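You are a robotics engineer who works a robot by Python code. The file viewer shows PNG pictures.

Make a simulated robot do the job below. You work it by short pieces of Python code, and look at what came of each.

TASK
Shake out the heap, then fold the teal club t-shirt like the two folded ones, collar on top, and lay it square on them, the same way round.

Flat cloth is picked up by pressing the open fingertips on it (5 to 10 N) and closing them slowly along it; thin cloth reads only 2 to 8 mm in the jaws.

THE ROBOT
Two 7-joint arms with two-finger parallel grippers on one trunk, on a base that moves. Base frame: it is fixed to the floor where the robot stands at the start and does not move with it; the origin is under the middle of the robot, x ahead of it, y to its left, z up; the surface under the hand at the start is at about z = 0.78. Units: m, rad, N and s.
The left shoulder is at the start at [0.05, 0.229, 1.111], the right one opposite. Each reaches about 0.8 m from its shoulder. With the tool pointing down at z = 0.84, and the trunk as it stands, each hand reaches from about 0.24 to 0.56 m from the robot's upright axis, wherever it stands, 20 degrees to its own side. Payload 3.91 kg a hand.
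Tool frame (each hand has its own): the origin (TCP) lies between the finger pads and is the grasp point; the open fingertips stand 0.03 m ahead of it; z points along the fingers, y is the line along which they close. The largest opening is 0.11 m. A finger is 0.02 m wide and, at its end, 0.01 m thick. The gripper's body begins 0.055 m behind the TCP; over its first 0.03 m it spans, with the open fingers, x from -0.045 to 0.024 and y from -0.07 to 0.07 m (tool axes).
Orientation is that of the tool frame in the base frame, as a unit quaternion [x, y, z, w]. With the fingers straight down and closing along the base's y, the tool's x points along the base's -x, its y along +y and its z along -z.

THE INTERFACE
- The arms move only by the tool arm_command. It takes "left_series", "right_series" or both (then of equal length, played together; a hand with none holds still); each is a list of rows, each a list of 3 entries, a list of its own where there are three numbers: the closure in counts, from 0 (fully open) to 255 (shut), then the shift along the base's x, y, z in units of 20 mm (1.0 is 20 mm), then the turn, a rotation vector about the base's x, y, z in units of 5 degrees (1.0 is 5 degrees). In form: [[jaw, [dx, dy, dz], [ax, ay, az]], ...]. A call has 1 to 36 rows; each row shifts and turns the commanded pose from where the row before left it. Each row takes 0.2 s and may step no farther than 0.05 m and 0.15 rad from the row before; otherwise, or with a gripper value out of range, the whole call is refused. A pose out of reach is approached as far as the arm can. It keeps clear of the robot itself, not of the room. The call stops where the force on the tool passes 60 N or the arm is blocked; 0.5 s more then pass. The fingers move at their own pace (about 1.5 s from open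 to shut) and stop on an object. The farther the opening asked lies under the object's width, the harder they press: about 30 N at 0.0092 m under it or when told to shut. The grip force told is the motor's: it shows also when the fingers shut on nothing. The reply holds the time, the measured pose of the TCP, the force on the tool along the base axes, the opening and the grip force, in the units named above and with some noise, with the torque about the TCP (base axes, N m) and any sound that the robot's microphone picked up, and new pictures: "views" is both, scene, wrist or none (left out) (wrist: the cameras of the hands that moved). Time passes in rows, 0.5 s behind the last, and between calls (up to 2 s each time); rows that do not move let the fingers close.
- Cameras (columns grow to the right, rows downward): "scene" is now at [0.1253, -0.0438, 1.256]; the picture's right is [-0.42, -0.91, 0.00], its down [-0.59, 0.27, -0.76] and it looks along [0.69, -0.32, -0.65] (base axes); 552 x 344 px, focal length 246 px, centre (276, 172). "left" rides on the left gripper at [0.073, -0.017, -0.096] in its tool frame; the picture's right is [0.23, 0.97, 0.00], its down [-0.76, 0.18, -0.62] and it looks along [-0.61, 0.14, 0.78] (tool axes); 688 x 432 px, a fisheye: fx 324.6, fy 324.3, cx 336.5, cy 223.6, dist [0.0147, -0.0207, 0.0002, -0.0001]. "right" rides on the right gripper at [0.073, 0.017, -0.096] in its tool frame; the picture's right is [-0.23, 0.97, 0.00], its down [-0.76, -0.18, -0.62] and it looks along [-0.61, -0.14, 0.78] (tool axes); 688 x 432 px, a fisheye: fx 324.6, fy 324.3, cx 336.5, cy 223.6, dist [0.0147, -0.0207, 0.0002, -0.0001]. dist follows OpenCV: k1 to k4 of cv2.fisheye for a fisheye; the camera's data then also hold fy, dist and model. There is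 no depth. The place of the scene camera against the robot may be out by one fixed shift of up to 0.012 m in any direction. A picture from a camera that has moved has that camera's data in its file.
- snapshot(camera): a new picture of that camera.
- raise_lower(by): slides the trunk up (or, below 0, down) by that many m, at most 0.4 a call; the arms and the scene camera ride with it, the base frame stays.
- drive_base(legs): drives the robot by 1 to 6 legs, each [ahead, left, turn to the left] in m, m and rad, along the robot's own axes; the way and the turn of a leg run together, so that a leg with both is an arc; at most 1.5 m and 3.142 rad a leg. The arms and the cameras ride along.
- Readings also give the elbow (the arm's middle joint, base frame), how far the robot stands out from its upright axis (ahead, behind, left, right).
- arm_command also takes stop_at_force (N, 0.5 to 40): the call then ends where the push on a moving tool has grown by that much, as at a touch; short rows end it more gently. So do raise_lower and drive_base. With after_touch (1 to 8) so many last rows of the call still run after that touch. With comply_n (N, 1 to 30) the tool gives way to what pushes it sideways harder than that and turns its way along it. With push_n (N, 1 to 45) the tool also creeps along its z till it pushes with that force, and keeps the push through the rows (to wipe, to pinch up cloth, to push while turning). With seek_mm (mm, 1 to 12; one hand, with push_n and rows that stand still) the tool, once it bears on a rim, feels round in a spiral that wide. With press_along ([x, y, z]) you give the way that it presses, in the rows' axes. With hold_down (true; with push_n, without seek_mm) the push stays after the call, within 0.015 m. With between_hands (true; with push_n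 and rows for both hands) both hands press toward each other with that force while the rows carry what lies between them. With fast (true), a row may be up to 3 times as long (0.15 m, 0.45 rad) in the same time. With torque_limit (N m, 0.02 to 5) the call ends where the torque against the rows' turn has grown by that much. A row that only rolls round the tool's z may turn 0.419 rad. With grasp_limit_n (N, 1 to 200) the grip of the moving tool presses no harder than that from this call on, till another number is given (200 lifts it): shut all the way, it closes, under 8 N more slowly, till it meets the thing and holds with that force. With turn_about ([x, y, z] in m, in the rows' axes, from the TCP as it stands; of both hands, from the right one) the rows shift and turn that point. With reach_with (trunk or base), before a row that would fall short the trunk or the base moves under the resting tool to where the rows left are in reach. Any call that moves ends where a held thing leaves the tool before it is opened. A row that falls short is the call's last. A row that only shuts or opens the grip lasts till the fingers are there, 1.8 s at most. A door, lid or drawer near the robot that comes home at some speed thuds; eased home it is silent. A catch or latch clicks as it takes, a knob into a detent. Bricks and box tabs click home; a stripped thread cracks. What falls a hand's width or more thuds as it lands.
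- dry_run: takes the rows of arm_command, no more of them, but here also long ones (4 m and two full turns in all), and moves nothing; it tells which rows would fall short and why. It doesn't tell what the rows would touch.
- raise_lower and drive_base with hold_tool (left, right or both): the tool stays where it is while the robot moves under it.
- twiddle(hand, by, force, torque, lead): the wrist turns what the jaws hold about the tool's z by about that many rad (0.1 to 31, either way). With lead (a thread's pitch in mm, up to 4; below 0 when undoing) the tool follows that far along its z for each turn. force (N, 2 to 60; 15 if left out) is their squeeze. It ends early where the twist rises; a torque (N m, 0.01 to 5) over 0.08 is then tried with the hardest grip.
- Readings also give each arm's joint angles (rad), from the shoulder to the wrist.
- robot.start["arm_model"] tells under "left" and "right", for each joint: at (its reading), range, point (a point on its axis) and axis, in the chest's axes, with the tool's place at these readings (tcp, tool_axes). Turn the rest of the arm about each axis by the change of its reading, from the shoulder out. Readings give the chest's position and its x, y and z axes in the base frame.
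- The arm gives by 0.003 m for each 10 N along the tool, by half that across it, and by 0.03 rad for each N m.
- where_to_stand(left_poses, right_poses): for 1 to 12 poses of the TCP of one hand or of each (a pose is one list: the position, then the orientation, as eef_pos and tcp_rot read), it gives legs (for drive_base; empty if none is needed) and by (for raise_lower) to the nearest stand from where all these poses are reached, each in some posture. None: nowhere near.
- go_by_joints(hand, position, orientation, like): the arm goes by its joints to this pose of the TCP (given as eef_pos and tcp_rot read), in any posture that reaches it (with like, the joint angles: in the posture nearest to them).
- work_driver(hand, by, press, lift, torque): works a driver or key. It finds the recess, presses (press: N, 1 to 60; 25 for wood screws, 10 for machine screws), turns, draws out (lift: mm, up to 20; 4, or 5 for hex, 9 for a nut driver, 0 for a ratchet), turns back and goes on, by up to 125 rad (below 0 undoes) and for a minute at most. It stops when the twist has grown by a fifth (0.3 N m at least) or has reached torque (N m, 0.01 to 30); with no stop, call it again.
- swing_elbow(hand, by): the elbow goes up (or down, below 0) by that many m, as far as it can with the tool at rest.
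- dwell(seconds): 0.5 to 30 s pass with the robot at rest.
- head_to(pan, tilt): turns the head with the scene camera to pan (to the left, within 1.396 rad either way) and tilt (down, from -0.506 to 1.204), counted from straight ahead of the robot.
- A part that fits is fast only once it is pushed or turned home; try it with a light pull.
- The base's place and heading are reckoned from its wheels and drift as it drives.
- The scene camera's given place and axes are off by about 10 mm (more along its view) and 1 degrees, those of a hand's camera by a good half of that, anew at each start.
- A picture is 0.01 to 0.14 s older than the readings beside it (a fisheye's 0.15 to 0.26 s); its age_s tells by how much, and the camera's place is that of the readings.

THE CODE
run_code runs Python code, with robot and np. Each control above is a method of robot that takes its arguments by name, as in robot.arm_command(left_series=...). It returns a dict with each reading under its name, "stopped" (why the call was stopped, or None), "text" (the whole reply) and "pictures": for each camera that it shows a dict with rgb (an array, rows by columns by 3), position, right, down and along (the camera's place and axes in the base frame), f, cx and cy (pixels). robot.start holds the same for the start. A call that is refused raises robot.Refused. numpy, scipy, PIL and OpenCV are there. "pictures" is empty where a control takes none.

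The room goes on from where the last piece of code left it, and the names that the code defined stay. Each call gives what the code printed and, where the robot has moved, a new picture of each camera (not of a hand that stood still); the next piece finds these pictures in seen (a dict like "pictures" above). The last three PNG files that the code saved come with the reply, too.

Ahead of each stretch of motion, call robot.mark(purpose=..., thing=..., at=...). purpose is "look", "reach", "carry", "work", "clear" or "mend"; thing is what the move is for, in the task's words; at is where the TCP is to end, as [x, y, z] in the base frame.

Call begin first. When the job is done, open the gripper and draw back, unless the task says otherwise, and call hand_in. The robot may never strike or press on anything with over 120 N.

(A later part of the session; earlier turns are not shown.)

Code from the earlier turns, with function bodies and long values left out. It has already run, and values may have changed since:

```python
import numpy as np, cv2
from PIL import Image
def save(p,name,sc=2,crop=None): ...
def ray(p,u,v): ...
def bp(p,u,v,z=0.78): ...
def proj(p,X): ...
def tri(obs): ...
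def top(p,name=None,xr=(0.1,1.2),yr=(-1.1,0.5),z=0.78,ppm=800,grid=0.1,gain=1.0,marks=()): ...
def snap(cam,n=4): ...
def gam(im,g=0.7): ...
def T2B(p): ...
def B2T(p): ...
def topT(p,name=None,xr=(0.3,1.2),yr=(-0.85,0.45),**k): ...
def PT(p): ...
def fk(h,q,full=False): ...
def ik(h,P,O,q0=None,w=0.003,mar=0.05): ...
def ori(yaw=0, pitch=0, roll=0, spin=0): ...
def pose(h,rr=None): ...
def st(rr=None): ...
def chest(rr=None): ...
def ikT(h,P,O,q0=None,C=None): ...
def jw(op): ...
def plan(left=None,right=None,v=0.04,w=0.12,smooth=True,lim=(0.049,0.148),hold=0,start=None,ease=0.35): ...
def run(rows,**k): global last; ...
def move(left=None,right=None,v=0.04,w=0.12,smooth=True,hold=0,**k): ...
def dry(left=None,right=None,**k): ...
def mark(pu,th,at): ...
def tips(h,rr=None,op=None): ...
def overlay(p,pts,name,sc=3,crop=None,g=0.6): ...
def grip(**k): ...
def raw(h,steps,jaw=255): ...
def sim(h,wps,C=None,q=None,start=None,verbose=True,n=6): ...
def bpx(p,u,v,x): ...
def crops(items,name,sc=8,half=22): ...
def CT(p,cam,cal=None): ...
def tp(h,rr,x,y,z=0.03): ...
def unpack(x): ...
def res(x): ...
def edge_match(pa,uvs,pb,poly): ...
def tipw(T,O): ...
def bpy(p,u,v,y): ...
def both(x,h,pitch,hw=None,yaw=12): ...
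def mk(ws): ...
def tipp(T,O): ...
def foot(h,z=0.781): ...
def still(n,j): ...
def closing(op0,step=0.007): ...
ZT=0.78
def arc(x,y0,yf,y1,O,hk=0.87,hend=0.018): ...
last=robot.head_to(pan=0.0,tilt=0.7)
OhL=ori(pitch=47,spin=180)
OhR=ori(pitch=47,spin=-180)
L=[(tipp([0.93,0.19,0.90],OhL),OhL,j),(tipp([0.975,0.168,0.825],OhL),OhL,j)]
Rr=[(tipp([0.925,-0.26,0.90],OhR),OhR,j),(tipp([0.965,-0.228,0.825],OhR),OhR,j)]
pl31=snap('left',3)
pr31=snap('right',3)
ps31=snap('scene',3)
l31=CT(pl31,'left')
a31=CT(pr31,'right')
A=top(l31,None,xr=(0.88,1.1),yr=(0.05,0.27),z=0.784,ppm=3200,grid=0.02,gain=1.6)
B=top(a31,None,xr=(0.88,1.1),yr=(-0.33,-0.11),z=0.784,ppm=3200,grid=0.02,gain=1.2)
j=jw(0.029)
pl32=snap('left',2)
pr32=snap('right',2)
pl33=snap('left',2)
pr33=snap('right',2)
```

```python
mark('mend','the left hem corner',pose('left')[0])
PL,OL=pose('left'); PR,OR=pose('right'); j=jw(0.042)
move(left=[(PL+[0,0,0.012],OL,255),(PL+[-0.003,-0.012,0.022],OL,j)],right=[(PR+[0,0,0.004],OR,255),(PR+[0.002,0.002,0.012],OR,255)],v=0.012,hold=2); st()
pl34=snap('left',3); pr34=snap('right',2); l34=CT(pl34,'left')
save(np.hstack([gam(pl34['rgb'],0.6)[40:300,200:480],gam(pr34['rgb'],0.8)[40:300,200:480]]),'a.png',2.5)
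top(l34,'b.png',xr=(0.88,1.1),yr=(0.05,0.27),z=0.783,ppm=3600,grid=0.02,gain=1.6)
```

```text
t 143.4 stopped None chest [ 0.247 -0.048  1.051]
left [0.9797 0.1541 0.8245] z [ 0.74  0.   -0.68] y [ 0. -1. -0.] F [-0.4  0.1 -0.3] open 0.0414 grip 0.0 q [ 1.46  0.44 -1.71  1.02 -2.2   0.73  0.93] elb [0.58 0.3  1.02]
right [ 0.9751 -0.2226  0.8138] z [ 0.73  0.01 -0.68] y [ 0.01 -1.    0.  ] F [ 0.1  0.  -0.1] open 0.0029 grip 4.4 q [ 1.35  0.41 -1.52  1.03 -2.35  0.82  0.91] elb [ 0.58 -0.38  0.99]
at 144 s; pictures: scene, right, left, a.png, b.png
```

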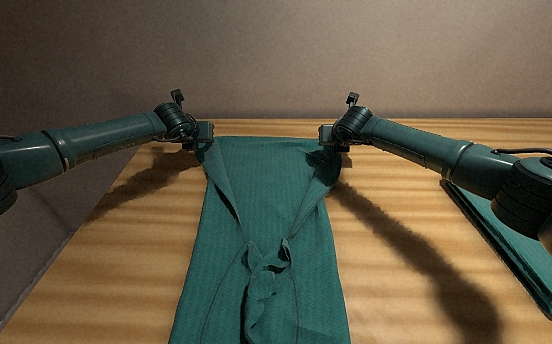

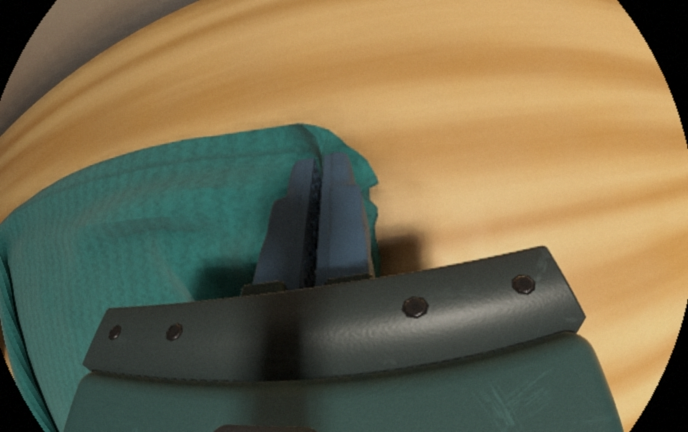

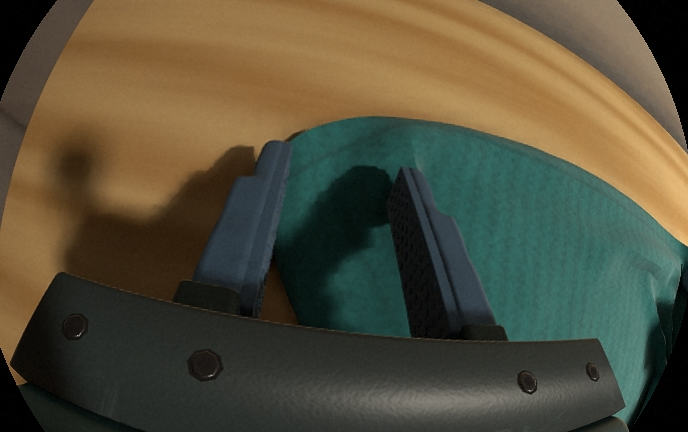

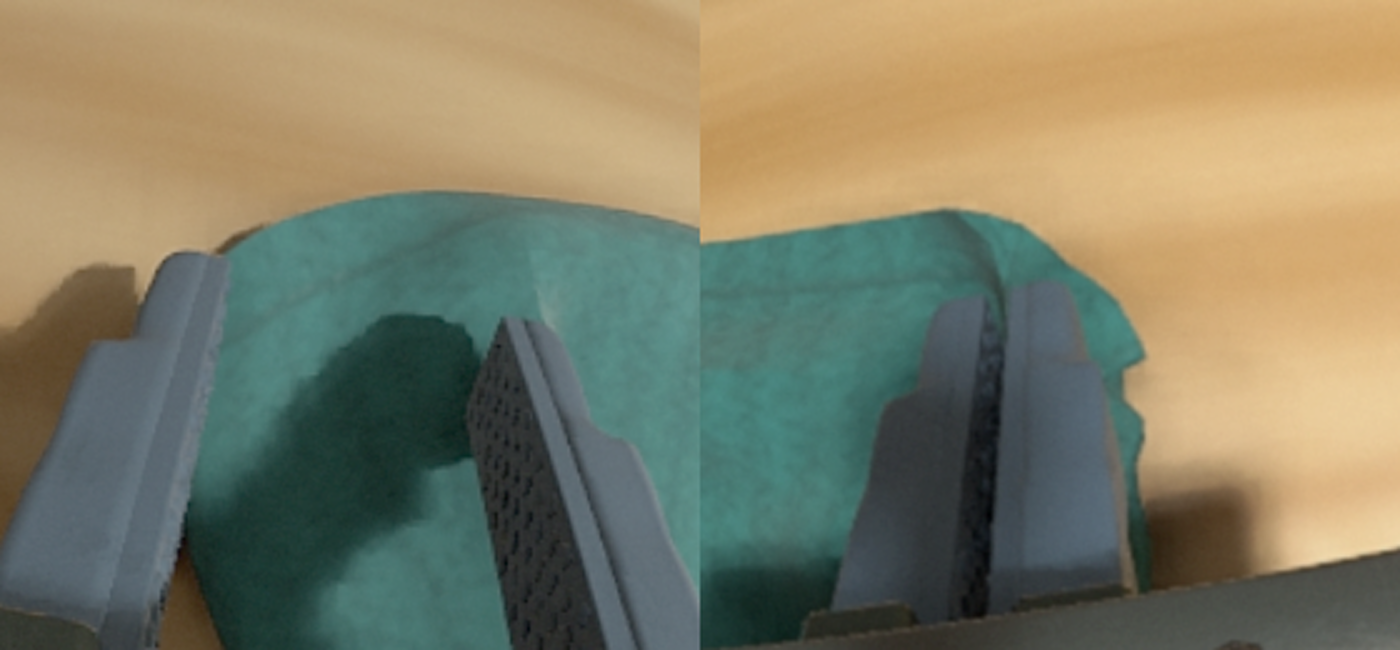

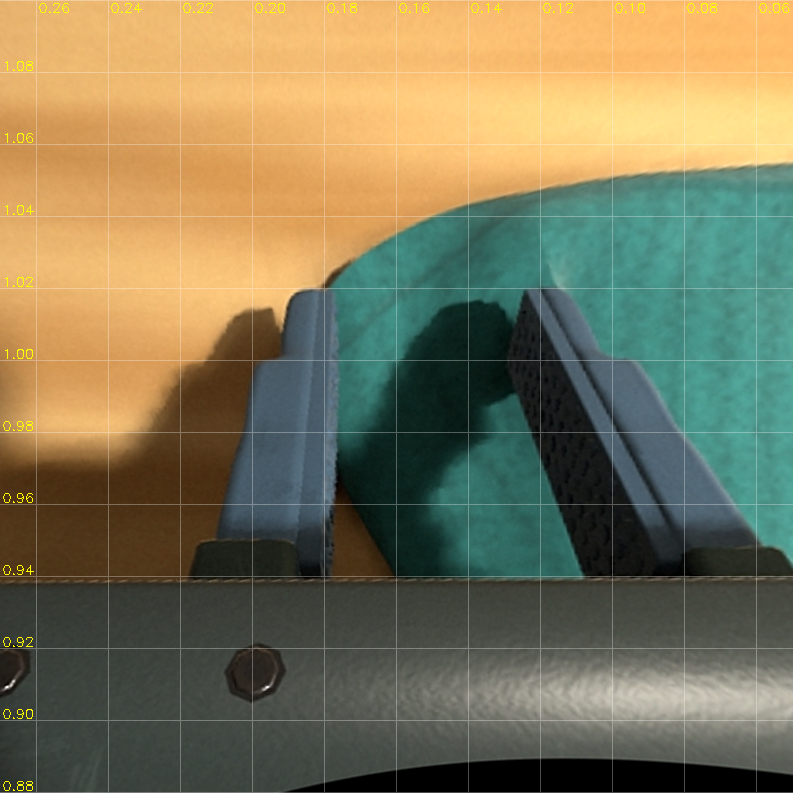

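```python
move(left=[(tipp([1.003,0.156,0.787],OhL),OhL,j)],v=0.01)
run({'left_series':still(5,j)},push_n=8,press_along=[0,0,-1]); st()
run({'left_series':[[jw(o),[0,0,0],[0,0,0]] for o in(0.034,0.026,0.018)]+[[255,[0,0,0],[0,0,0]]]},push_n=8,press_along=[0,0,-1]); st()
pl35=snap('left',2); save(gam(pl35['rgb'],0.6),'a.png',3,(200,40,480,300))
```

```text
t 145.8 stopped None chest [ 0.246 -0.048  1.051]
left [0.9808 0.1555 0.8072] z [ 0.73 -0.   -0.68] y [ 0.   -1.    0.01] F [-2.3  0.8  8.1] open 0.0414 grip 0.0 q [ 1.43  0.43 -1.71  0.98 -2.21  0.69  0.92] elb [0.58 0.29 1.01]
right [ 0.974  -0.2228  0.8142] z [ 0.73  0.   -0.68] y [ 0.01 -1.    0.  ] F [-0.   0.1 -0.2] open 0.0029 grip 4.8 q [ 1.35  0.41 -1.52  1.03 -2.35  0.82  0.91] elb [ 0.58 -0.38  0.99]
t 152.1 stopped None chest [ 0.247 -0.048  1.051]
left [0.9814 0.1546 0.8071] z [ 0.73 -0.   -0.68] y [-0. -1.  0.] F [-1.7 -0.2  7.9] open 0.0024 grip 7.7 q [ 1.42  0.43 -1.71  0.97 -2.21  0.69  0.92] elb [0.58 0.29 1.01]
right [ 0.9741 -0.2228  0.8142] z [ 0.73  0.   -0.68] y [ 0.01 -1.    0.  ] F [-0.   0.1 -0.2] open 0.0029 grip 4.6 q [ 1.35  0.41 -1.52  1.03 -2.35  0.82  0.91] elb [ 0.58 -0.38  0.99]
at 152 s; pictures: scene, left, a.png
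```

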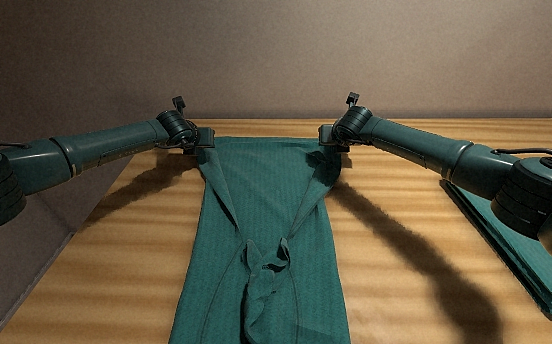

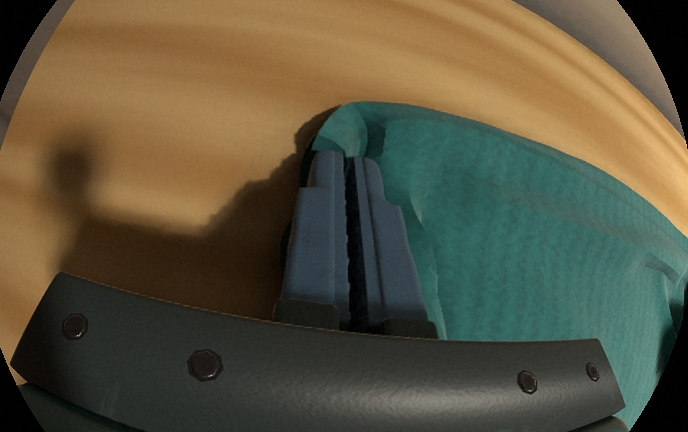

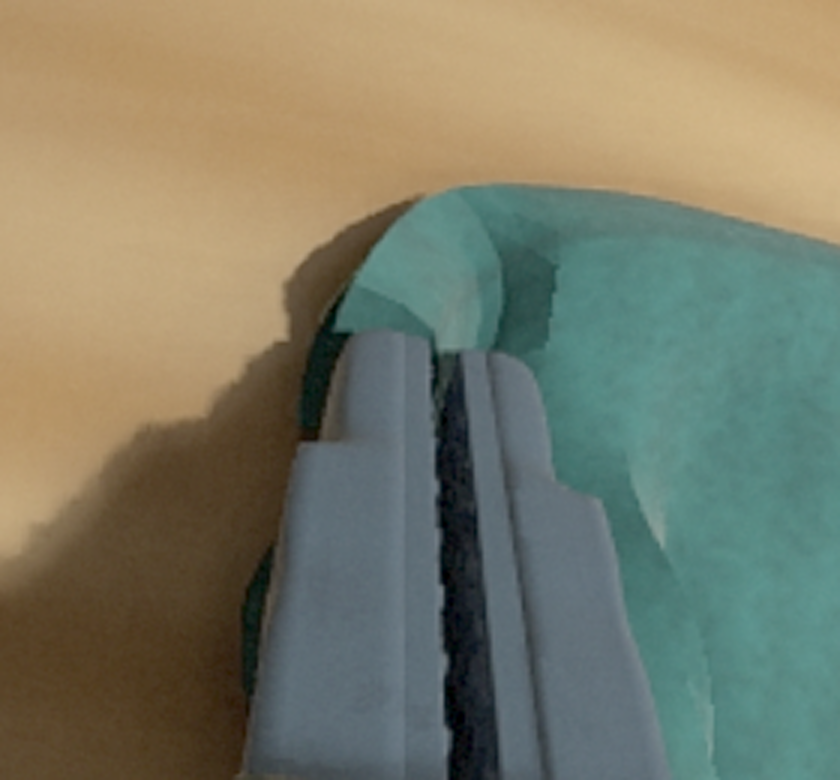

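```python
def hp(T,yaw,sp): 
    O=ori(yaw=yaw,pitch=47,spin=sp); return (tipp([T[0],T[1],ZT+0.007+T[2]],O),O)
L=[hp((1.006,0.150,0.028),-3,180),hp((1.018,0.115,0.058),-9,180),hp((1.03,0.065,0.048),-15,180),hp((1.035,0.038,0.018),-18,180)]
Rr=[hp((1.002,-0.214,0.03),3,-180),hp((1.016,-0.175,0.058),9,-180),hp((1.028,-0.125,0.048),15,-180),hp((1.033,-0.098,0.018),18,-180)]
dry(left=L,right=Rr,v=0.02)
mark('work','fold the sides in at the hem',L[-1][0])
move(left=L[:2],right=Rr[:2],v=0.02); st()
pl36=snap('left',2); pr36=snap('right',2); ps36=snap('scene',3)
save(np.hstack([gam(pl36['rgb'],0.6)[20:330,150:530],gam(pr36['rgb'],0.8)[20:330,150:530]]),'a.png',2)
save(gam(ps36['rgb'],0.6),'b.png',6,(160,90,380,260))
```

```text
9 rows
every row is in reach
t 153.5 stopped None chest [ 0.247 -0.048  1.051]
left [0.996  0.1193 0.8597] z [ 0.72 -0.11 -0.69] y [-0.15 -0.99 -0.  ] F [-0.8  0.2 -0.2] open 0.0024 grip 7.1 q [ 1.5   0.36 -1.65  0.89 -1.98  0.72  0.59] elb [0.59 0.27 1.03]
right [ 0.995  -0.1779  0.865 ] z [ 0.72  0.12 -0.68] y [ 0.16 -0.99 -0.  ] F [-0.1 -0.  -0.2] open 0.0029 grip 4.7 q [ 1.43  0.3  -1.47  0.89 -2.15  0.8   0.62] elb [ 0.6  -0.35  1.01]
at 154 s; pictures: scene, right, left, a.png, b.png
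```

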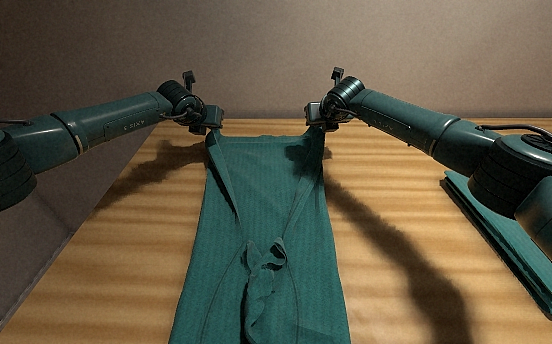

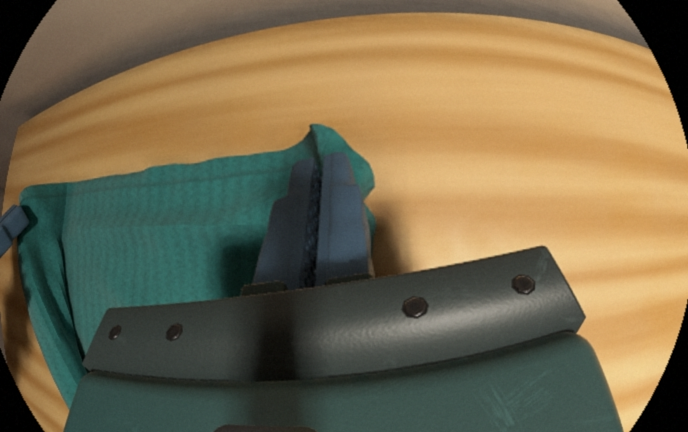

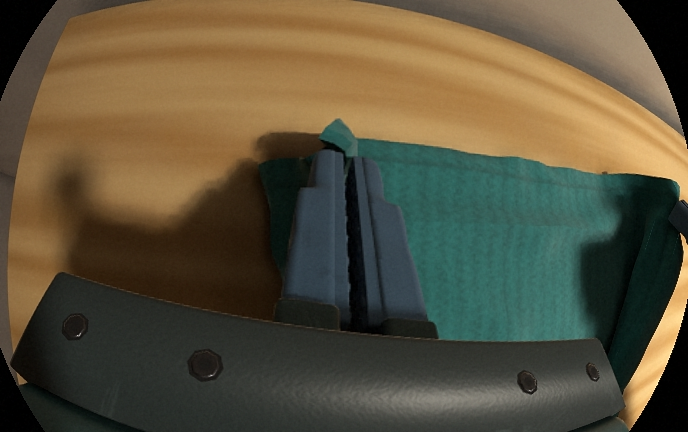

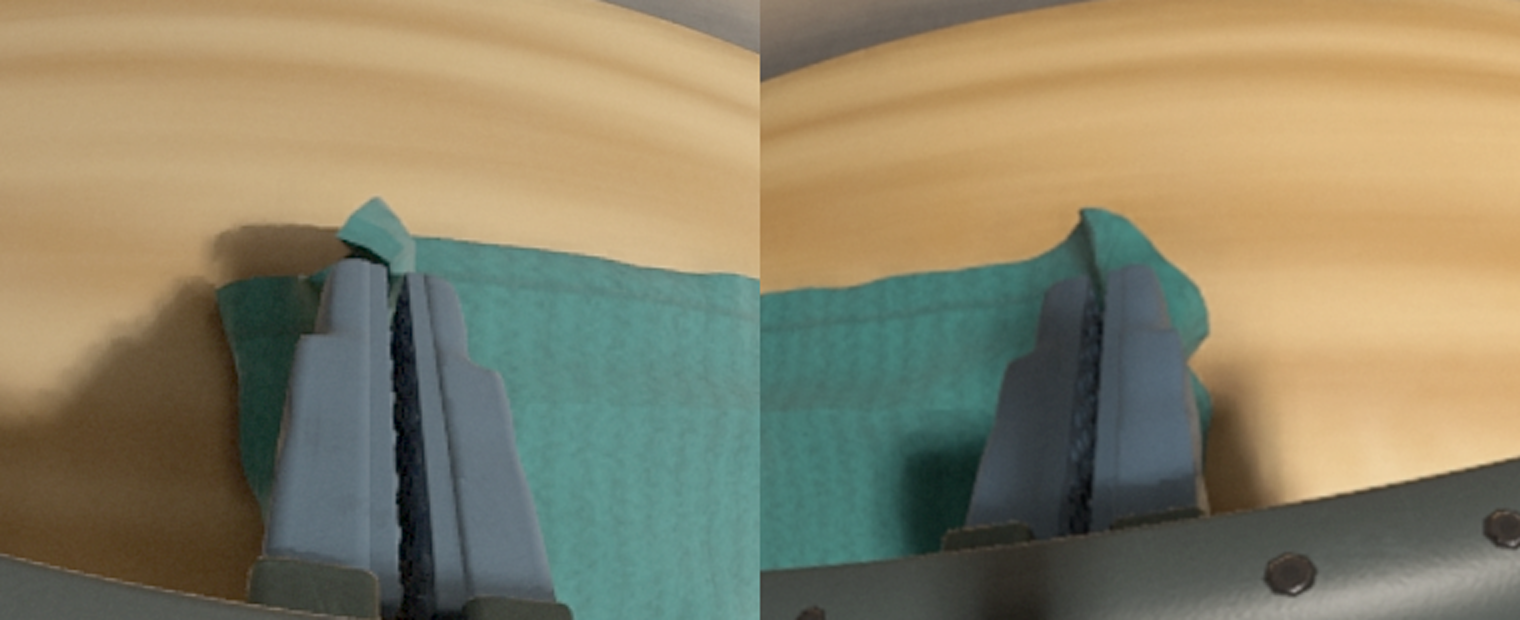

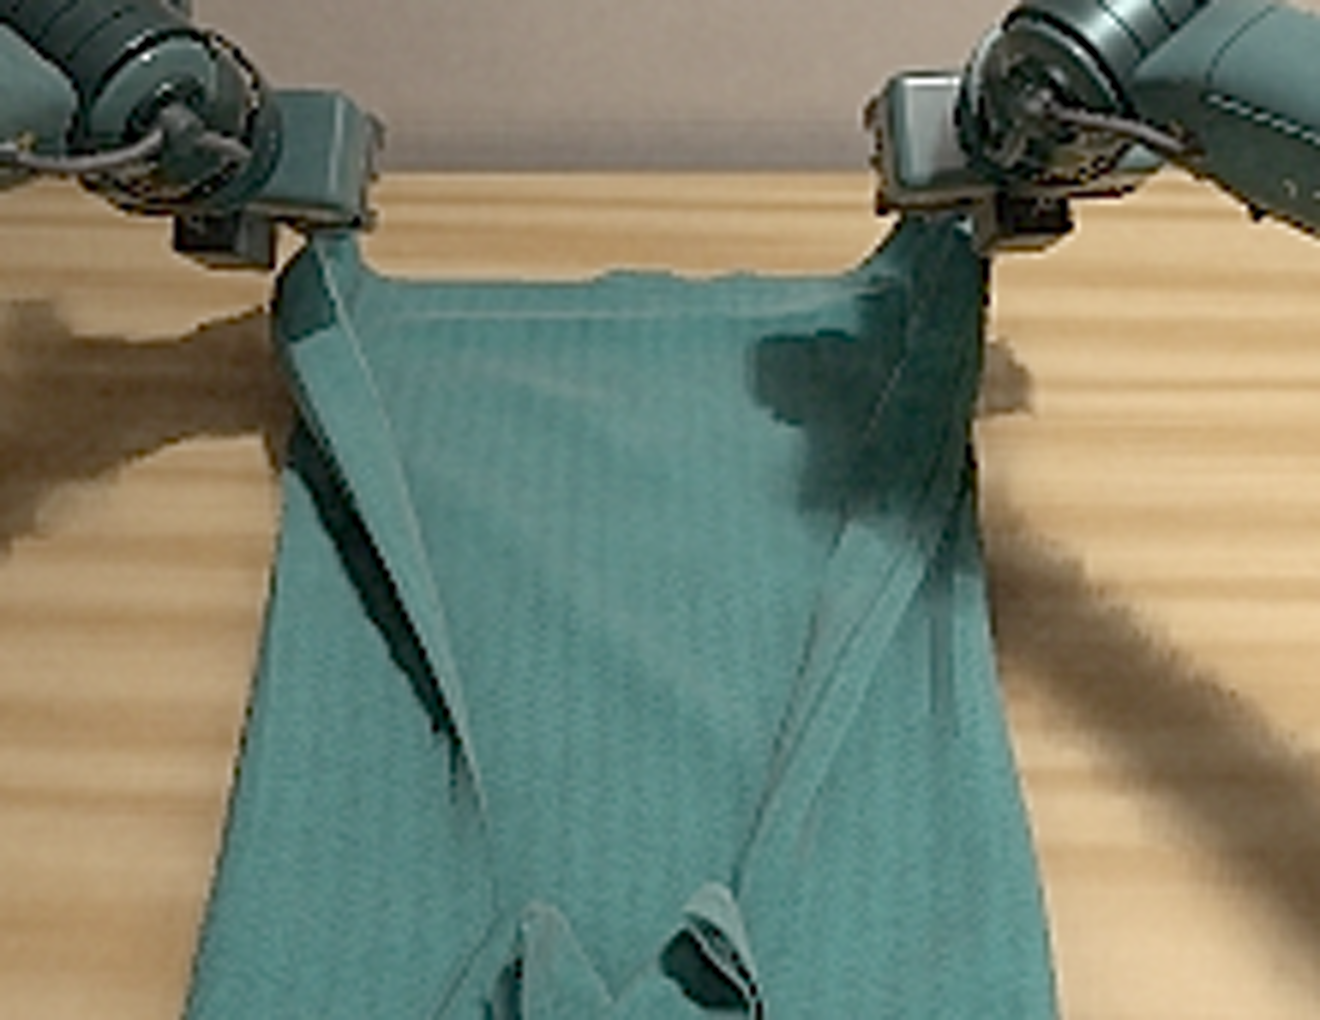

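```python
move(left=L[2:],right=Rr[2:],v=0.018); st()
pl37=snap('left',3); pr37=snap('right',3); ps37=snap('scene',3)
l37=CT(pl37,'left'); a37=CT(pr37,'right'); s37=CT(ps37,'scene')
A=top(l37,None,xr=(0.88,1.1),yr=(-0.04,0.18),z=0.785,ppm=3200,grid=0.02,gain=1.6); B=top(a37,None,xr=(0.88,1.1),yr=(-0.24,-0.02),z=0.785,ppm=3200,grid=0.02,gain=1.2)
Image.fromarray(np.hstack([A,B])).save('a.png')
save(gam(ps37['rgb'],0.6),'b.png',6,(160,90,380,260))
top(s37,'c.png',xr=(0.5,1.15),yr=(-0.3,0.25),z=0.785,ppm=1500,grid=0.05,gain=1.5)
```

```text
t 155.5 stopped None chest [ 0.247 -0.048  1.051]
left [1.0133 0.0446 0.8251] z [ 0.7  -0.23 -0.68] y [-0.31 -0.95 -0.  ] F [-0.9 -0.   0.1] open 0.0024 grip 6.9 q [ 1.4   0.1  -1.56  0.52 -1.8   0.61  0.2 ] elb [0.6  0.19 1.  ]
right [ 1.0119 -0.1043  0.8254] z [ 0.7   0.22 -0.68] y [ 0.3  -0.95  0.  ] F [-0.4  0.1  0. ] open 0.0026 grip 4.8 q [ 1.37 -0.   -1.4   0.44 -1.97  0.65  0.22] elb [ 0.6  -0.26  0.99]
at 156 s; pictures: scene, right, left, a.png, b.png, c.png
```

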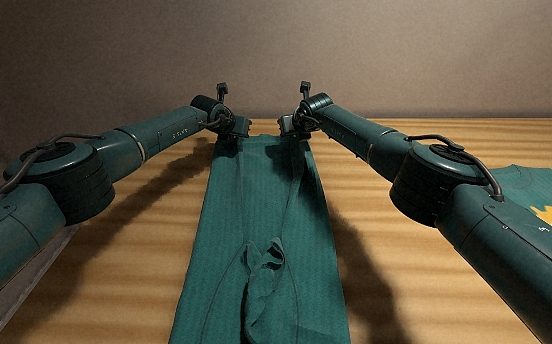

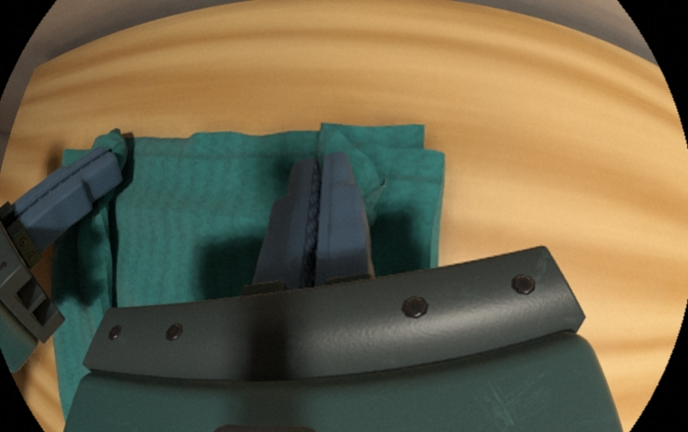

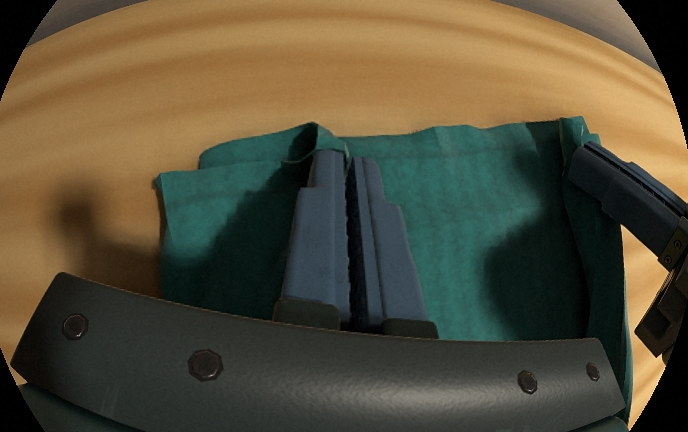

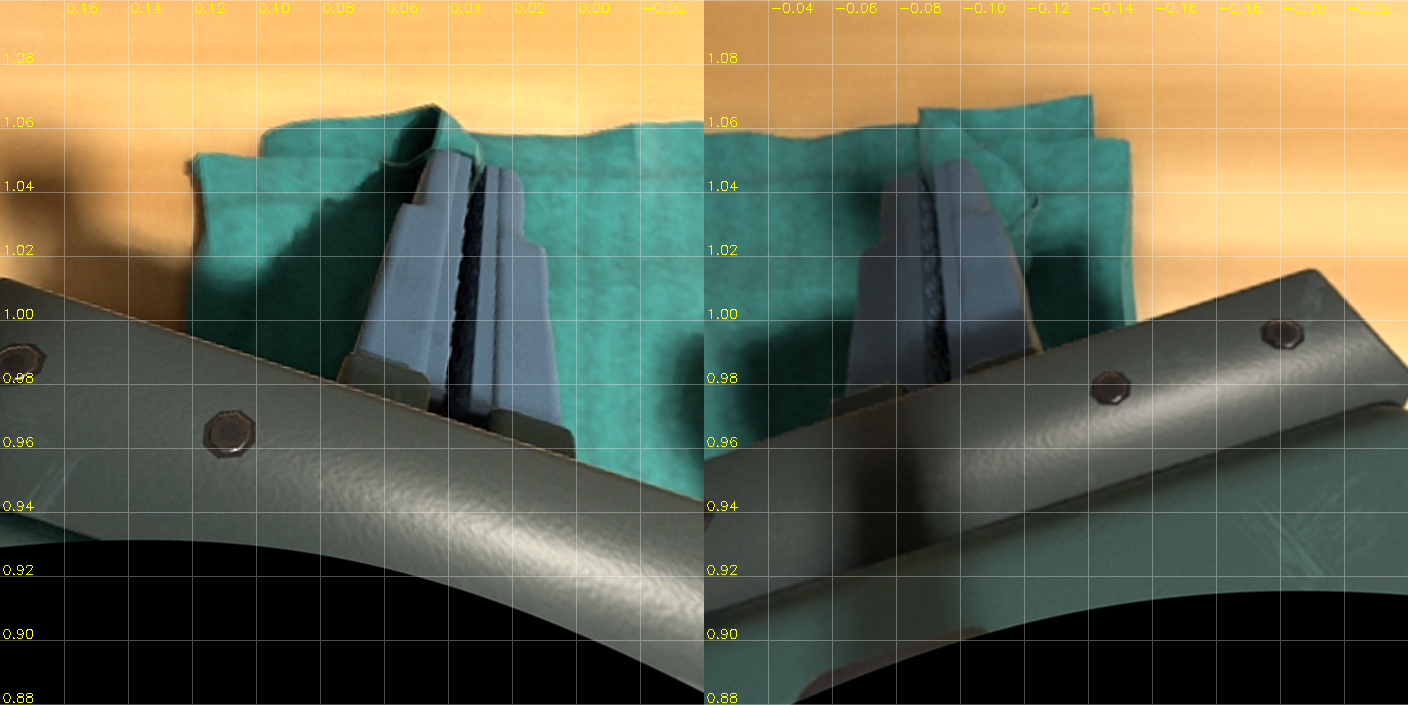

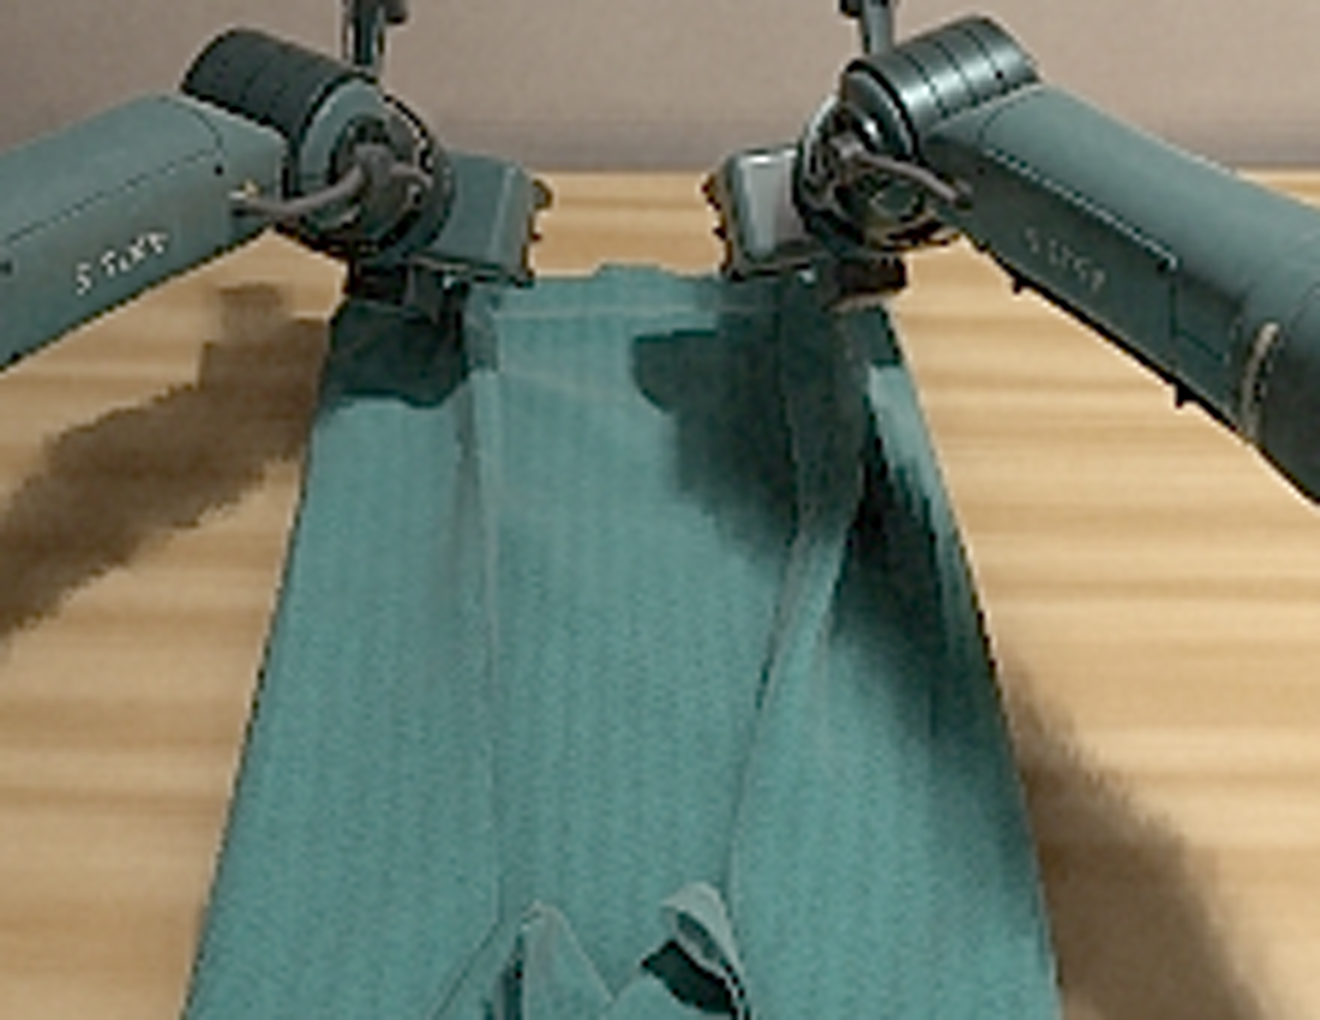

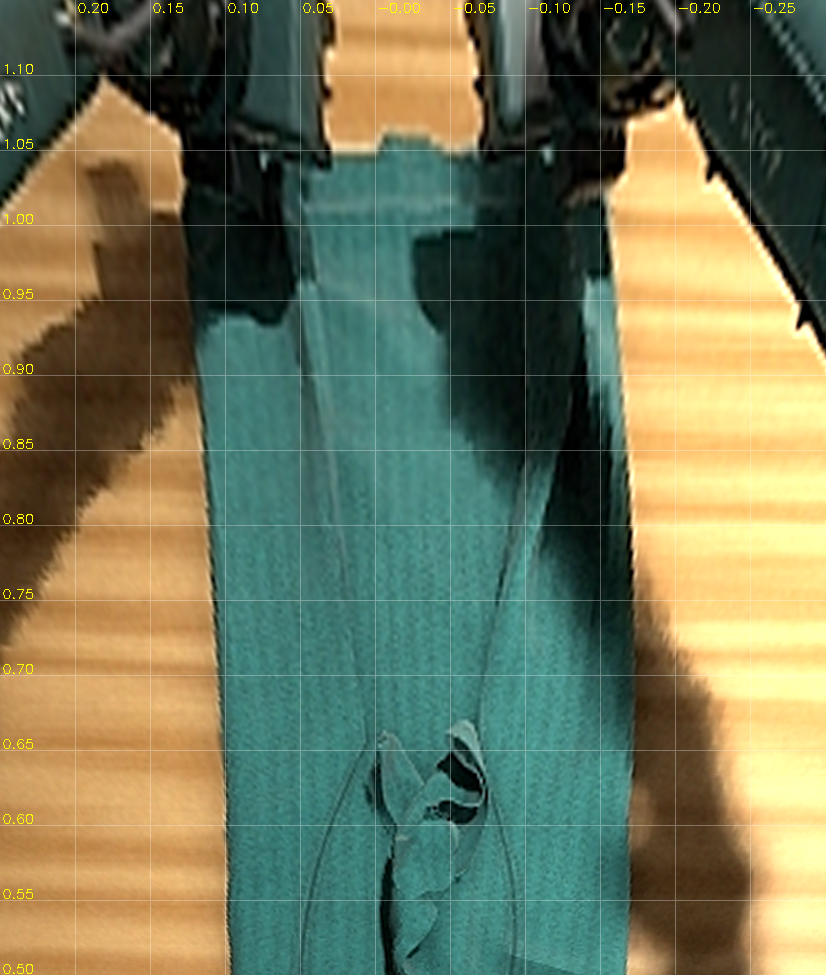

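```python
a=hp((1.033,0.026,0.013),-18,180); b=hp((1.031,-0.099,0.013),18,-180)
move(left=[a],right=[b],v=0.012)
j=jw(0.02)
mark('clear','the hem corners',[0.75,0.16,0.97])
run({'left_series':still(1,j),'right_series':still(1,j)})
O1=ori(yaw=-30,pitch=38,spin=180); O2=ori(yaw=30,pitch=38,spin=-180)
move(left=[(a[0]+[-0.012,0.0,0.04],a[1],j),([0.88,0.10,0.95],ori(yaw=-22,pitch=44,spin=180),j),([0.72,0.13,0.98],ori(yaw=-45,pitch=25,spin=180),jw(0.035))],
     right=[(b[0]+[-0.012,0.0,0.04],b[1],j),([0.88,-0.17,0.95],ori(yaw=22,pitch=44,spin=-180),j),([0.72,-0.19,0.98],ori(yaw=45,pitch=25,spin=-180),jw(0.035))]); st()
pl38=snap('left',3); pr38=snap('right',3); ps38=snap('scene',4)
l38=CT(pl38,'left'); a38=CT(pr38,'right'); s38=CT(ps38,'scene')
save(gam(ps38['rgb'],0.6),'a.png',5,(150,110,370,344))
save(gam(pl38['rgb'],0.6),'b.png',2)
save(gam(pr38['rgb'],0.7),'c.png',2)
```

```text
t 160.0 stopped None chest [ 0.248 -0.048  1.051]
left [0.7196 0.131  0.9794] z [ 0.3 -0.3 -0.9] y [-0.71 -0.71  0.  ] F [-0.4  0.1 -0.1] open 0.0354 grip 0.1 q [ 1.82  0.96 -1.54  1.94 -1.44  1.3   0.21] elb [0.48 0.42 1.1 ]
right [ 0.7205 -0.1901  0.9799] z [ 0.3   0.31 -0.9 ] y [ 0.71 -0.7  -0.  ] F [ 0.   0.  -0.3] open 0.0348 grip 0.2 q [ 1.67  0.86 -1.36  1.93 -1.54  1.39  0.31] elb [ 0.51 -0.5   1.08]
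at 160 s; pictures: scene, right, left, a.png, b.png, c.png
```

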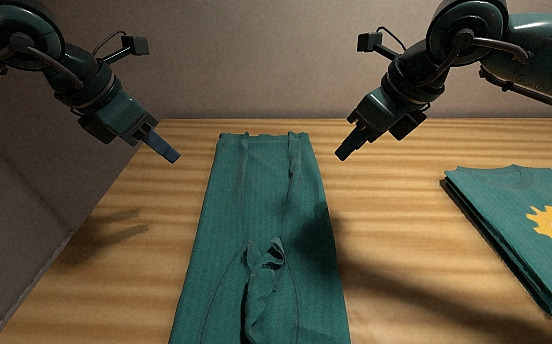

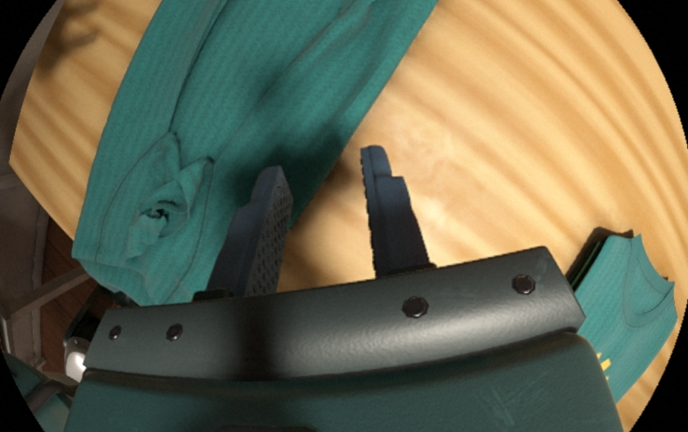

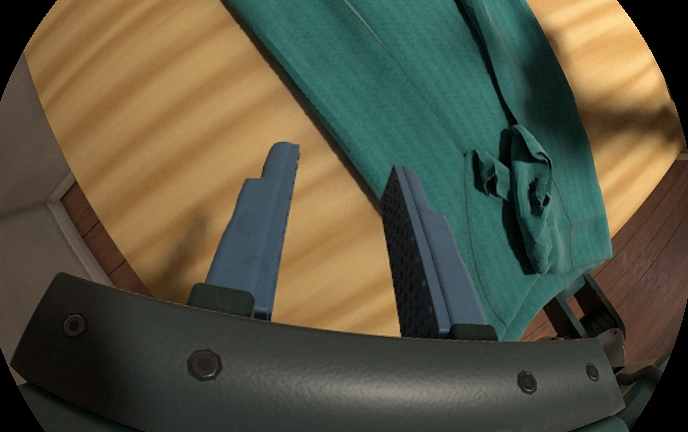

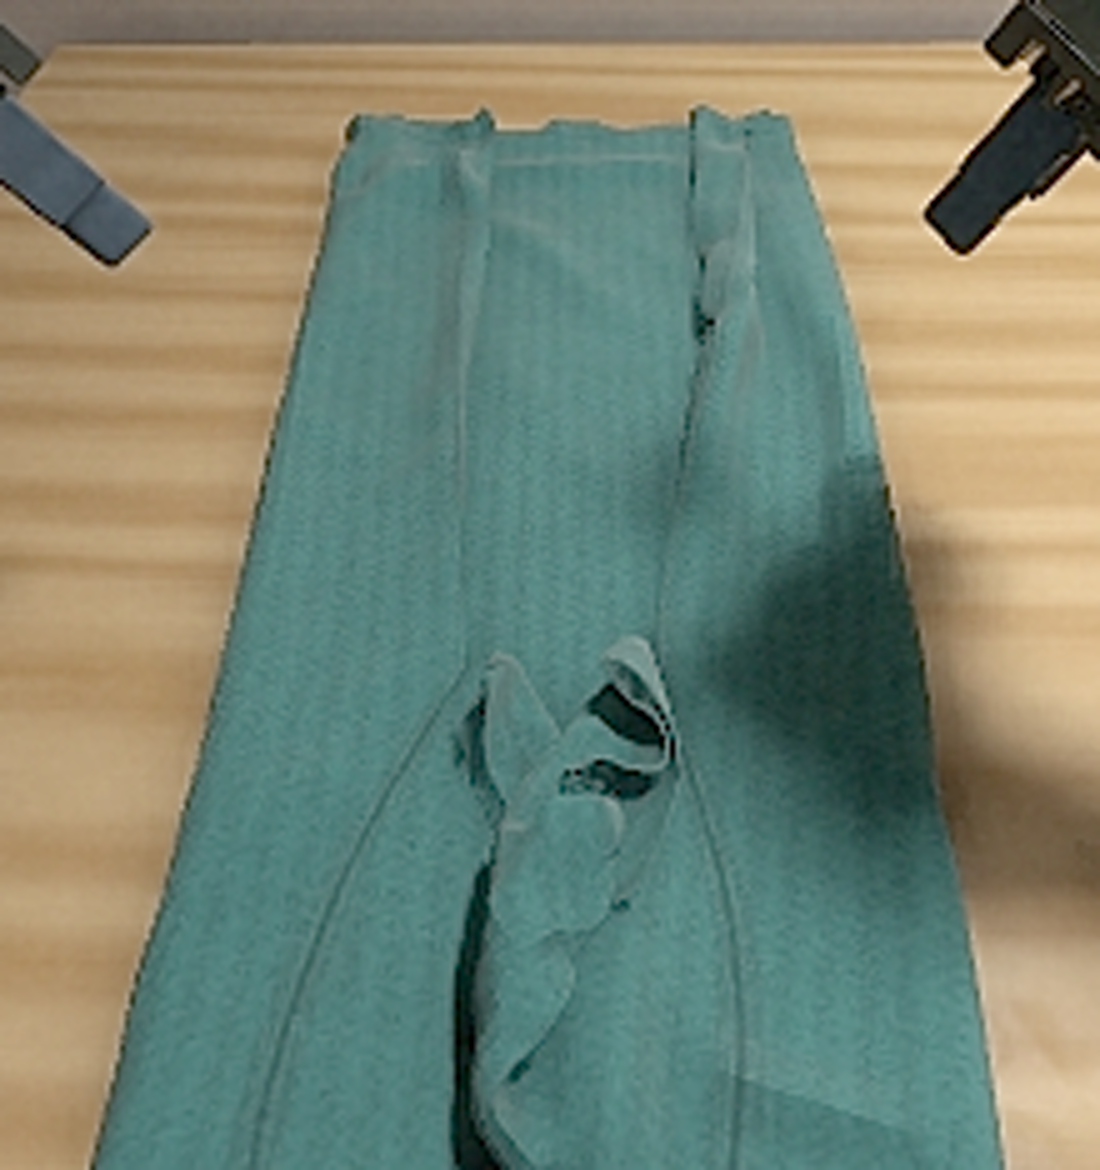

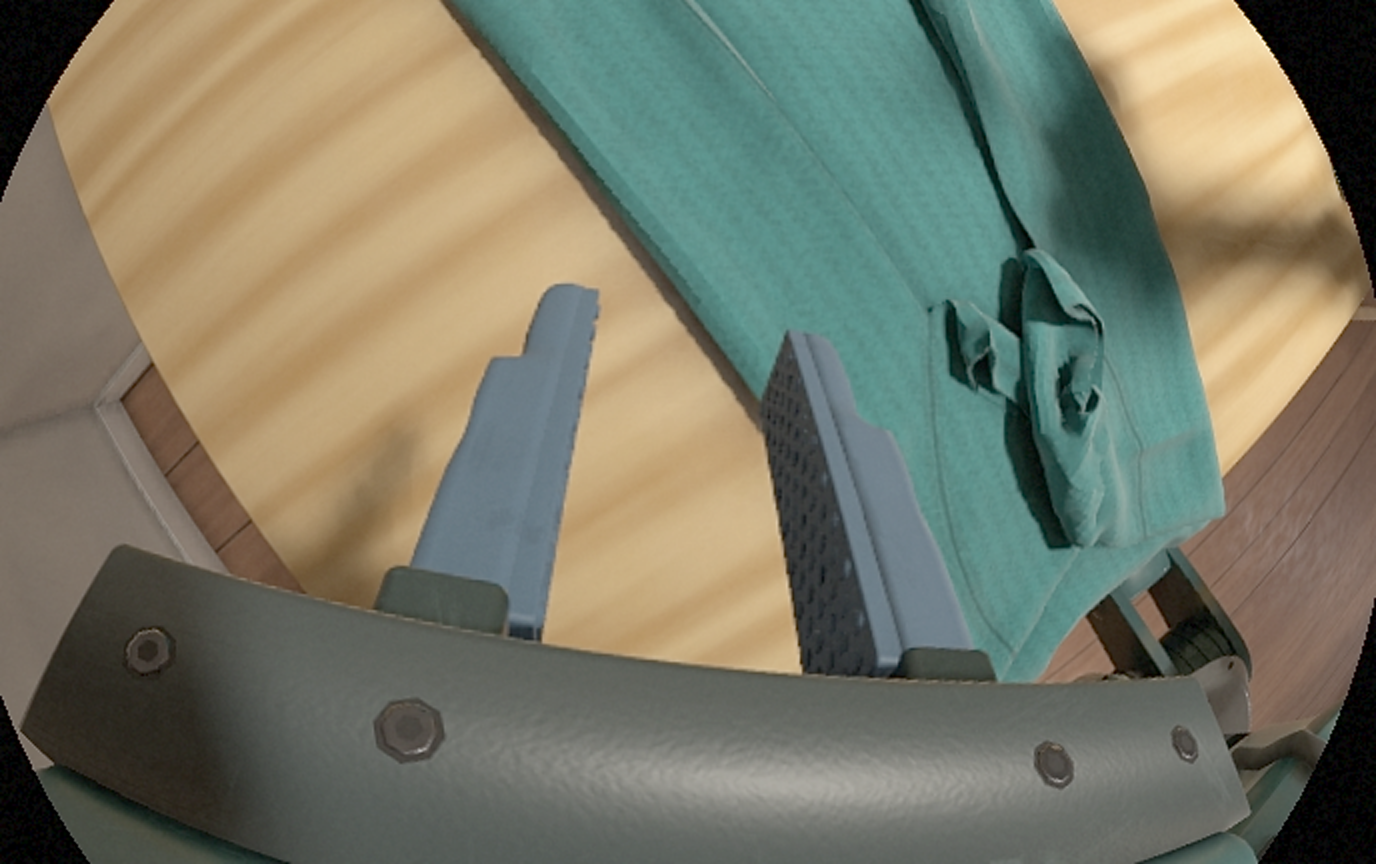

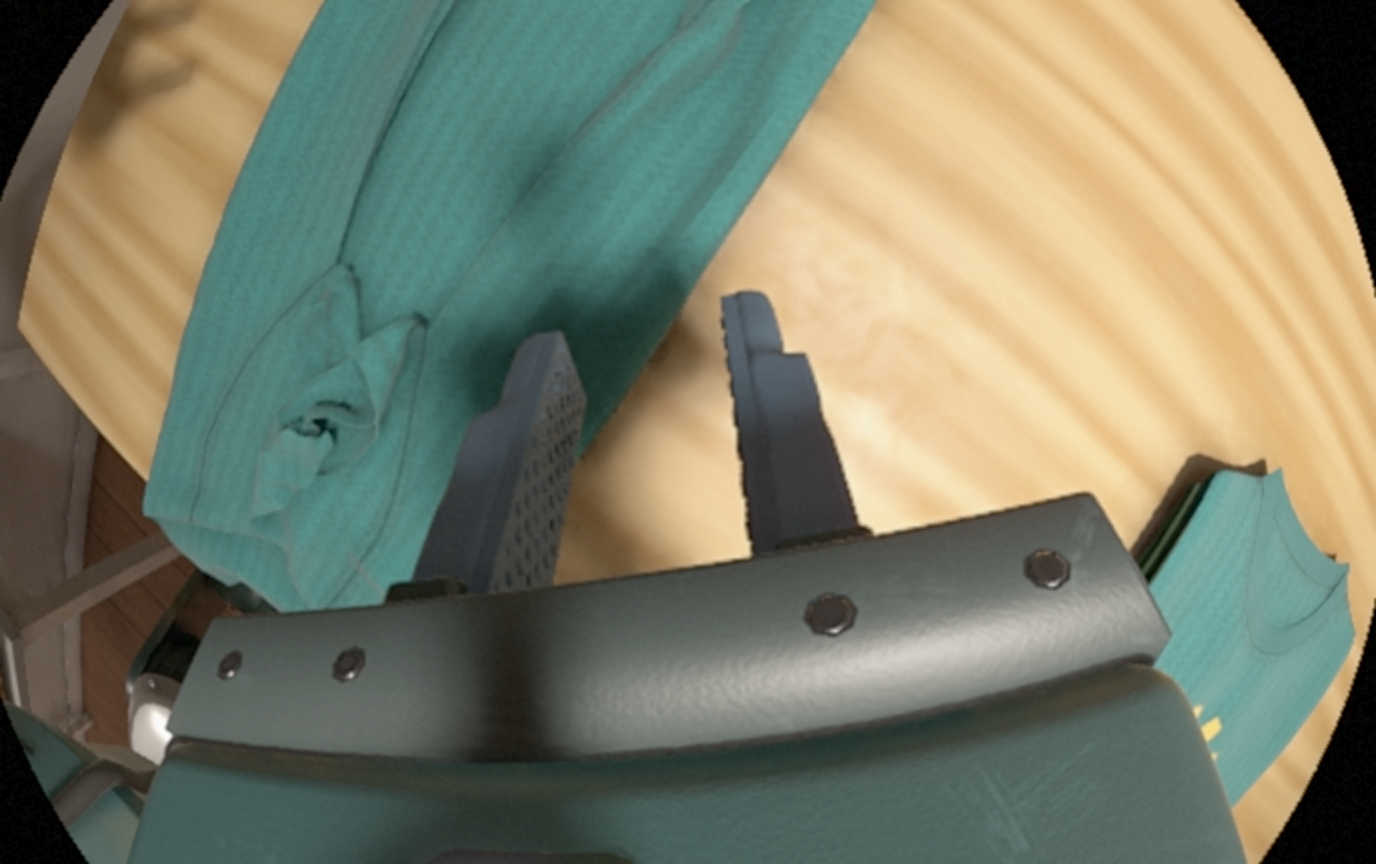

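```python
save(gam(pl38['rgb'],0.6),'a.png',7,(455,110,620,345))
save(gam(pr38['rgb'],0.7),'b.png',7,(65,120,235,315))
save(gam(ps38['rgb'],0.6),'c.png',10,(225,225,305,344))
```

```text
at 160 s; pictures: a.png, b.png, c.png
```

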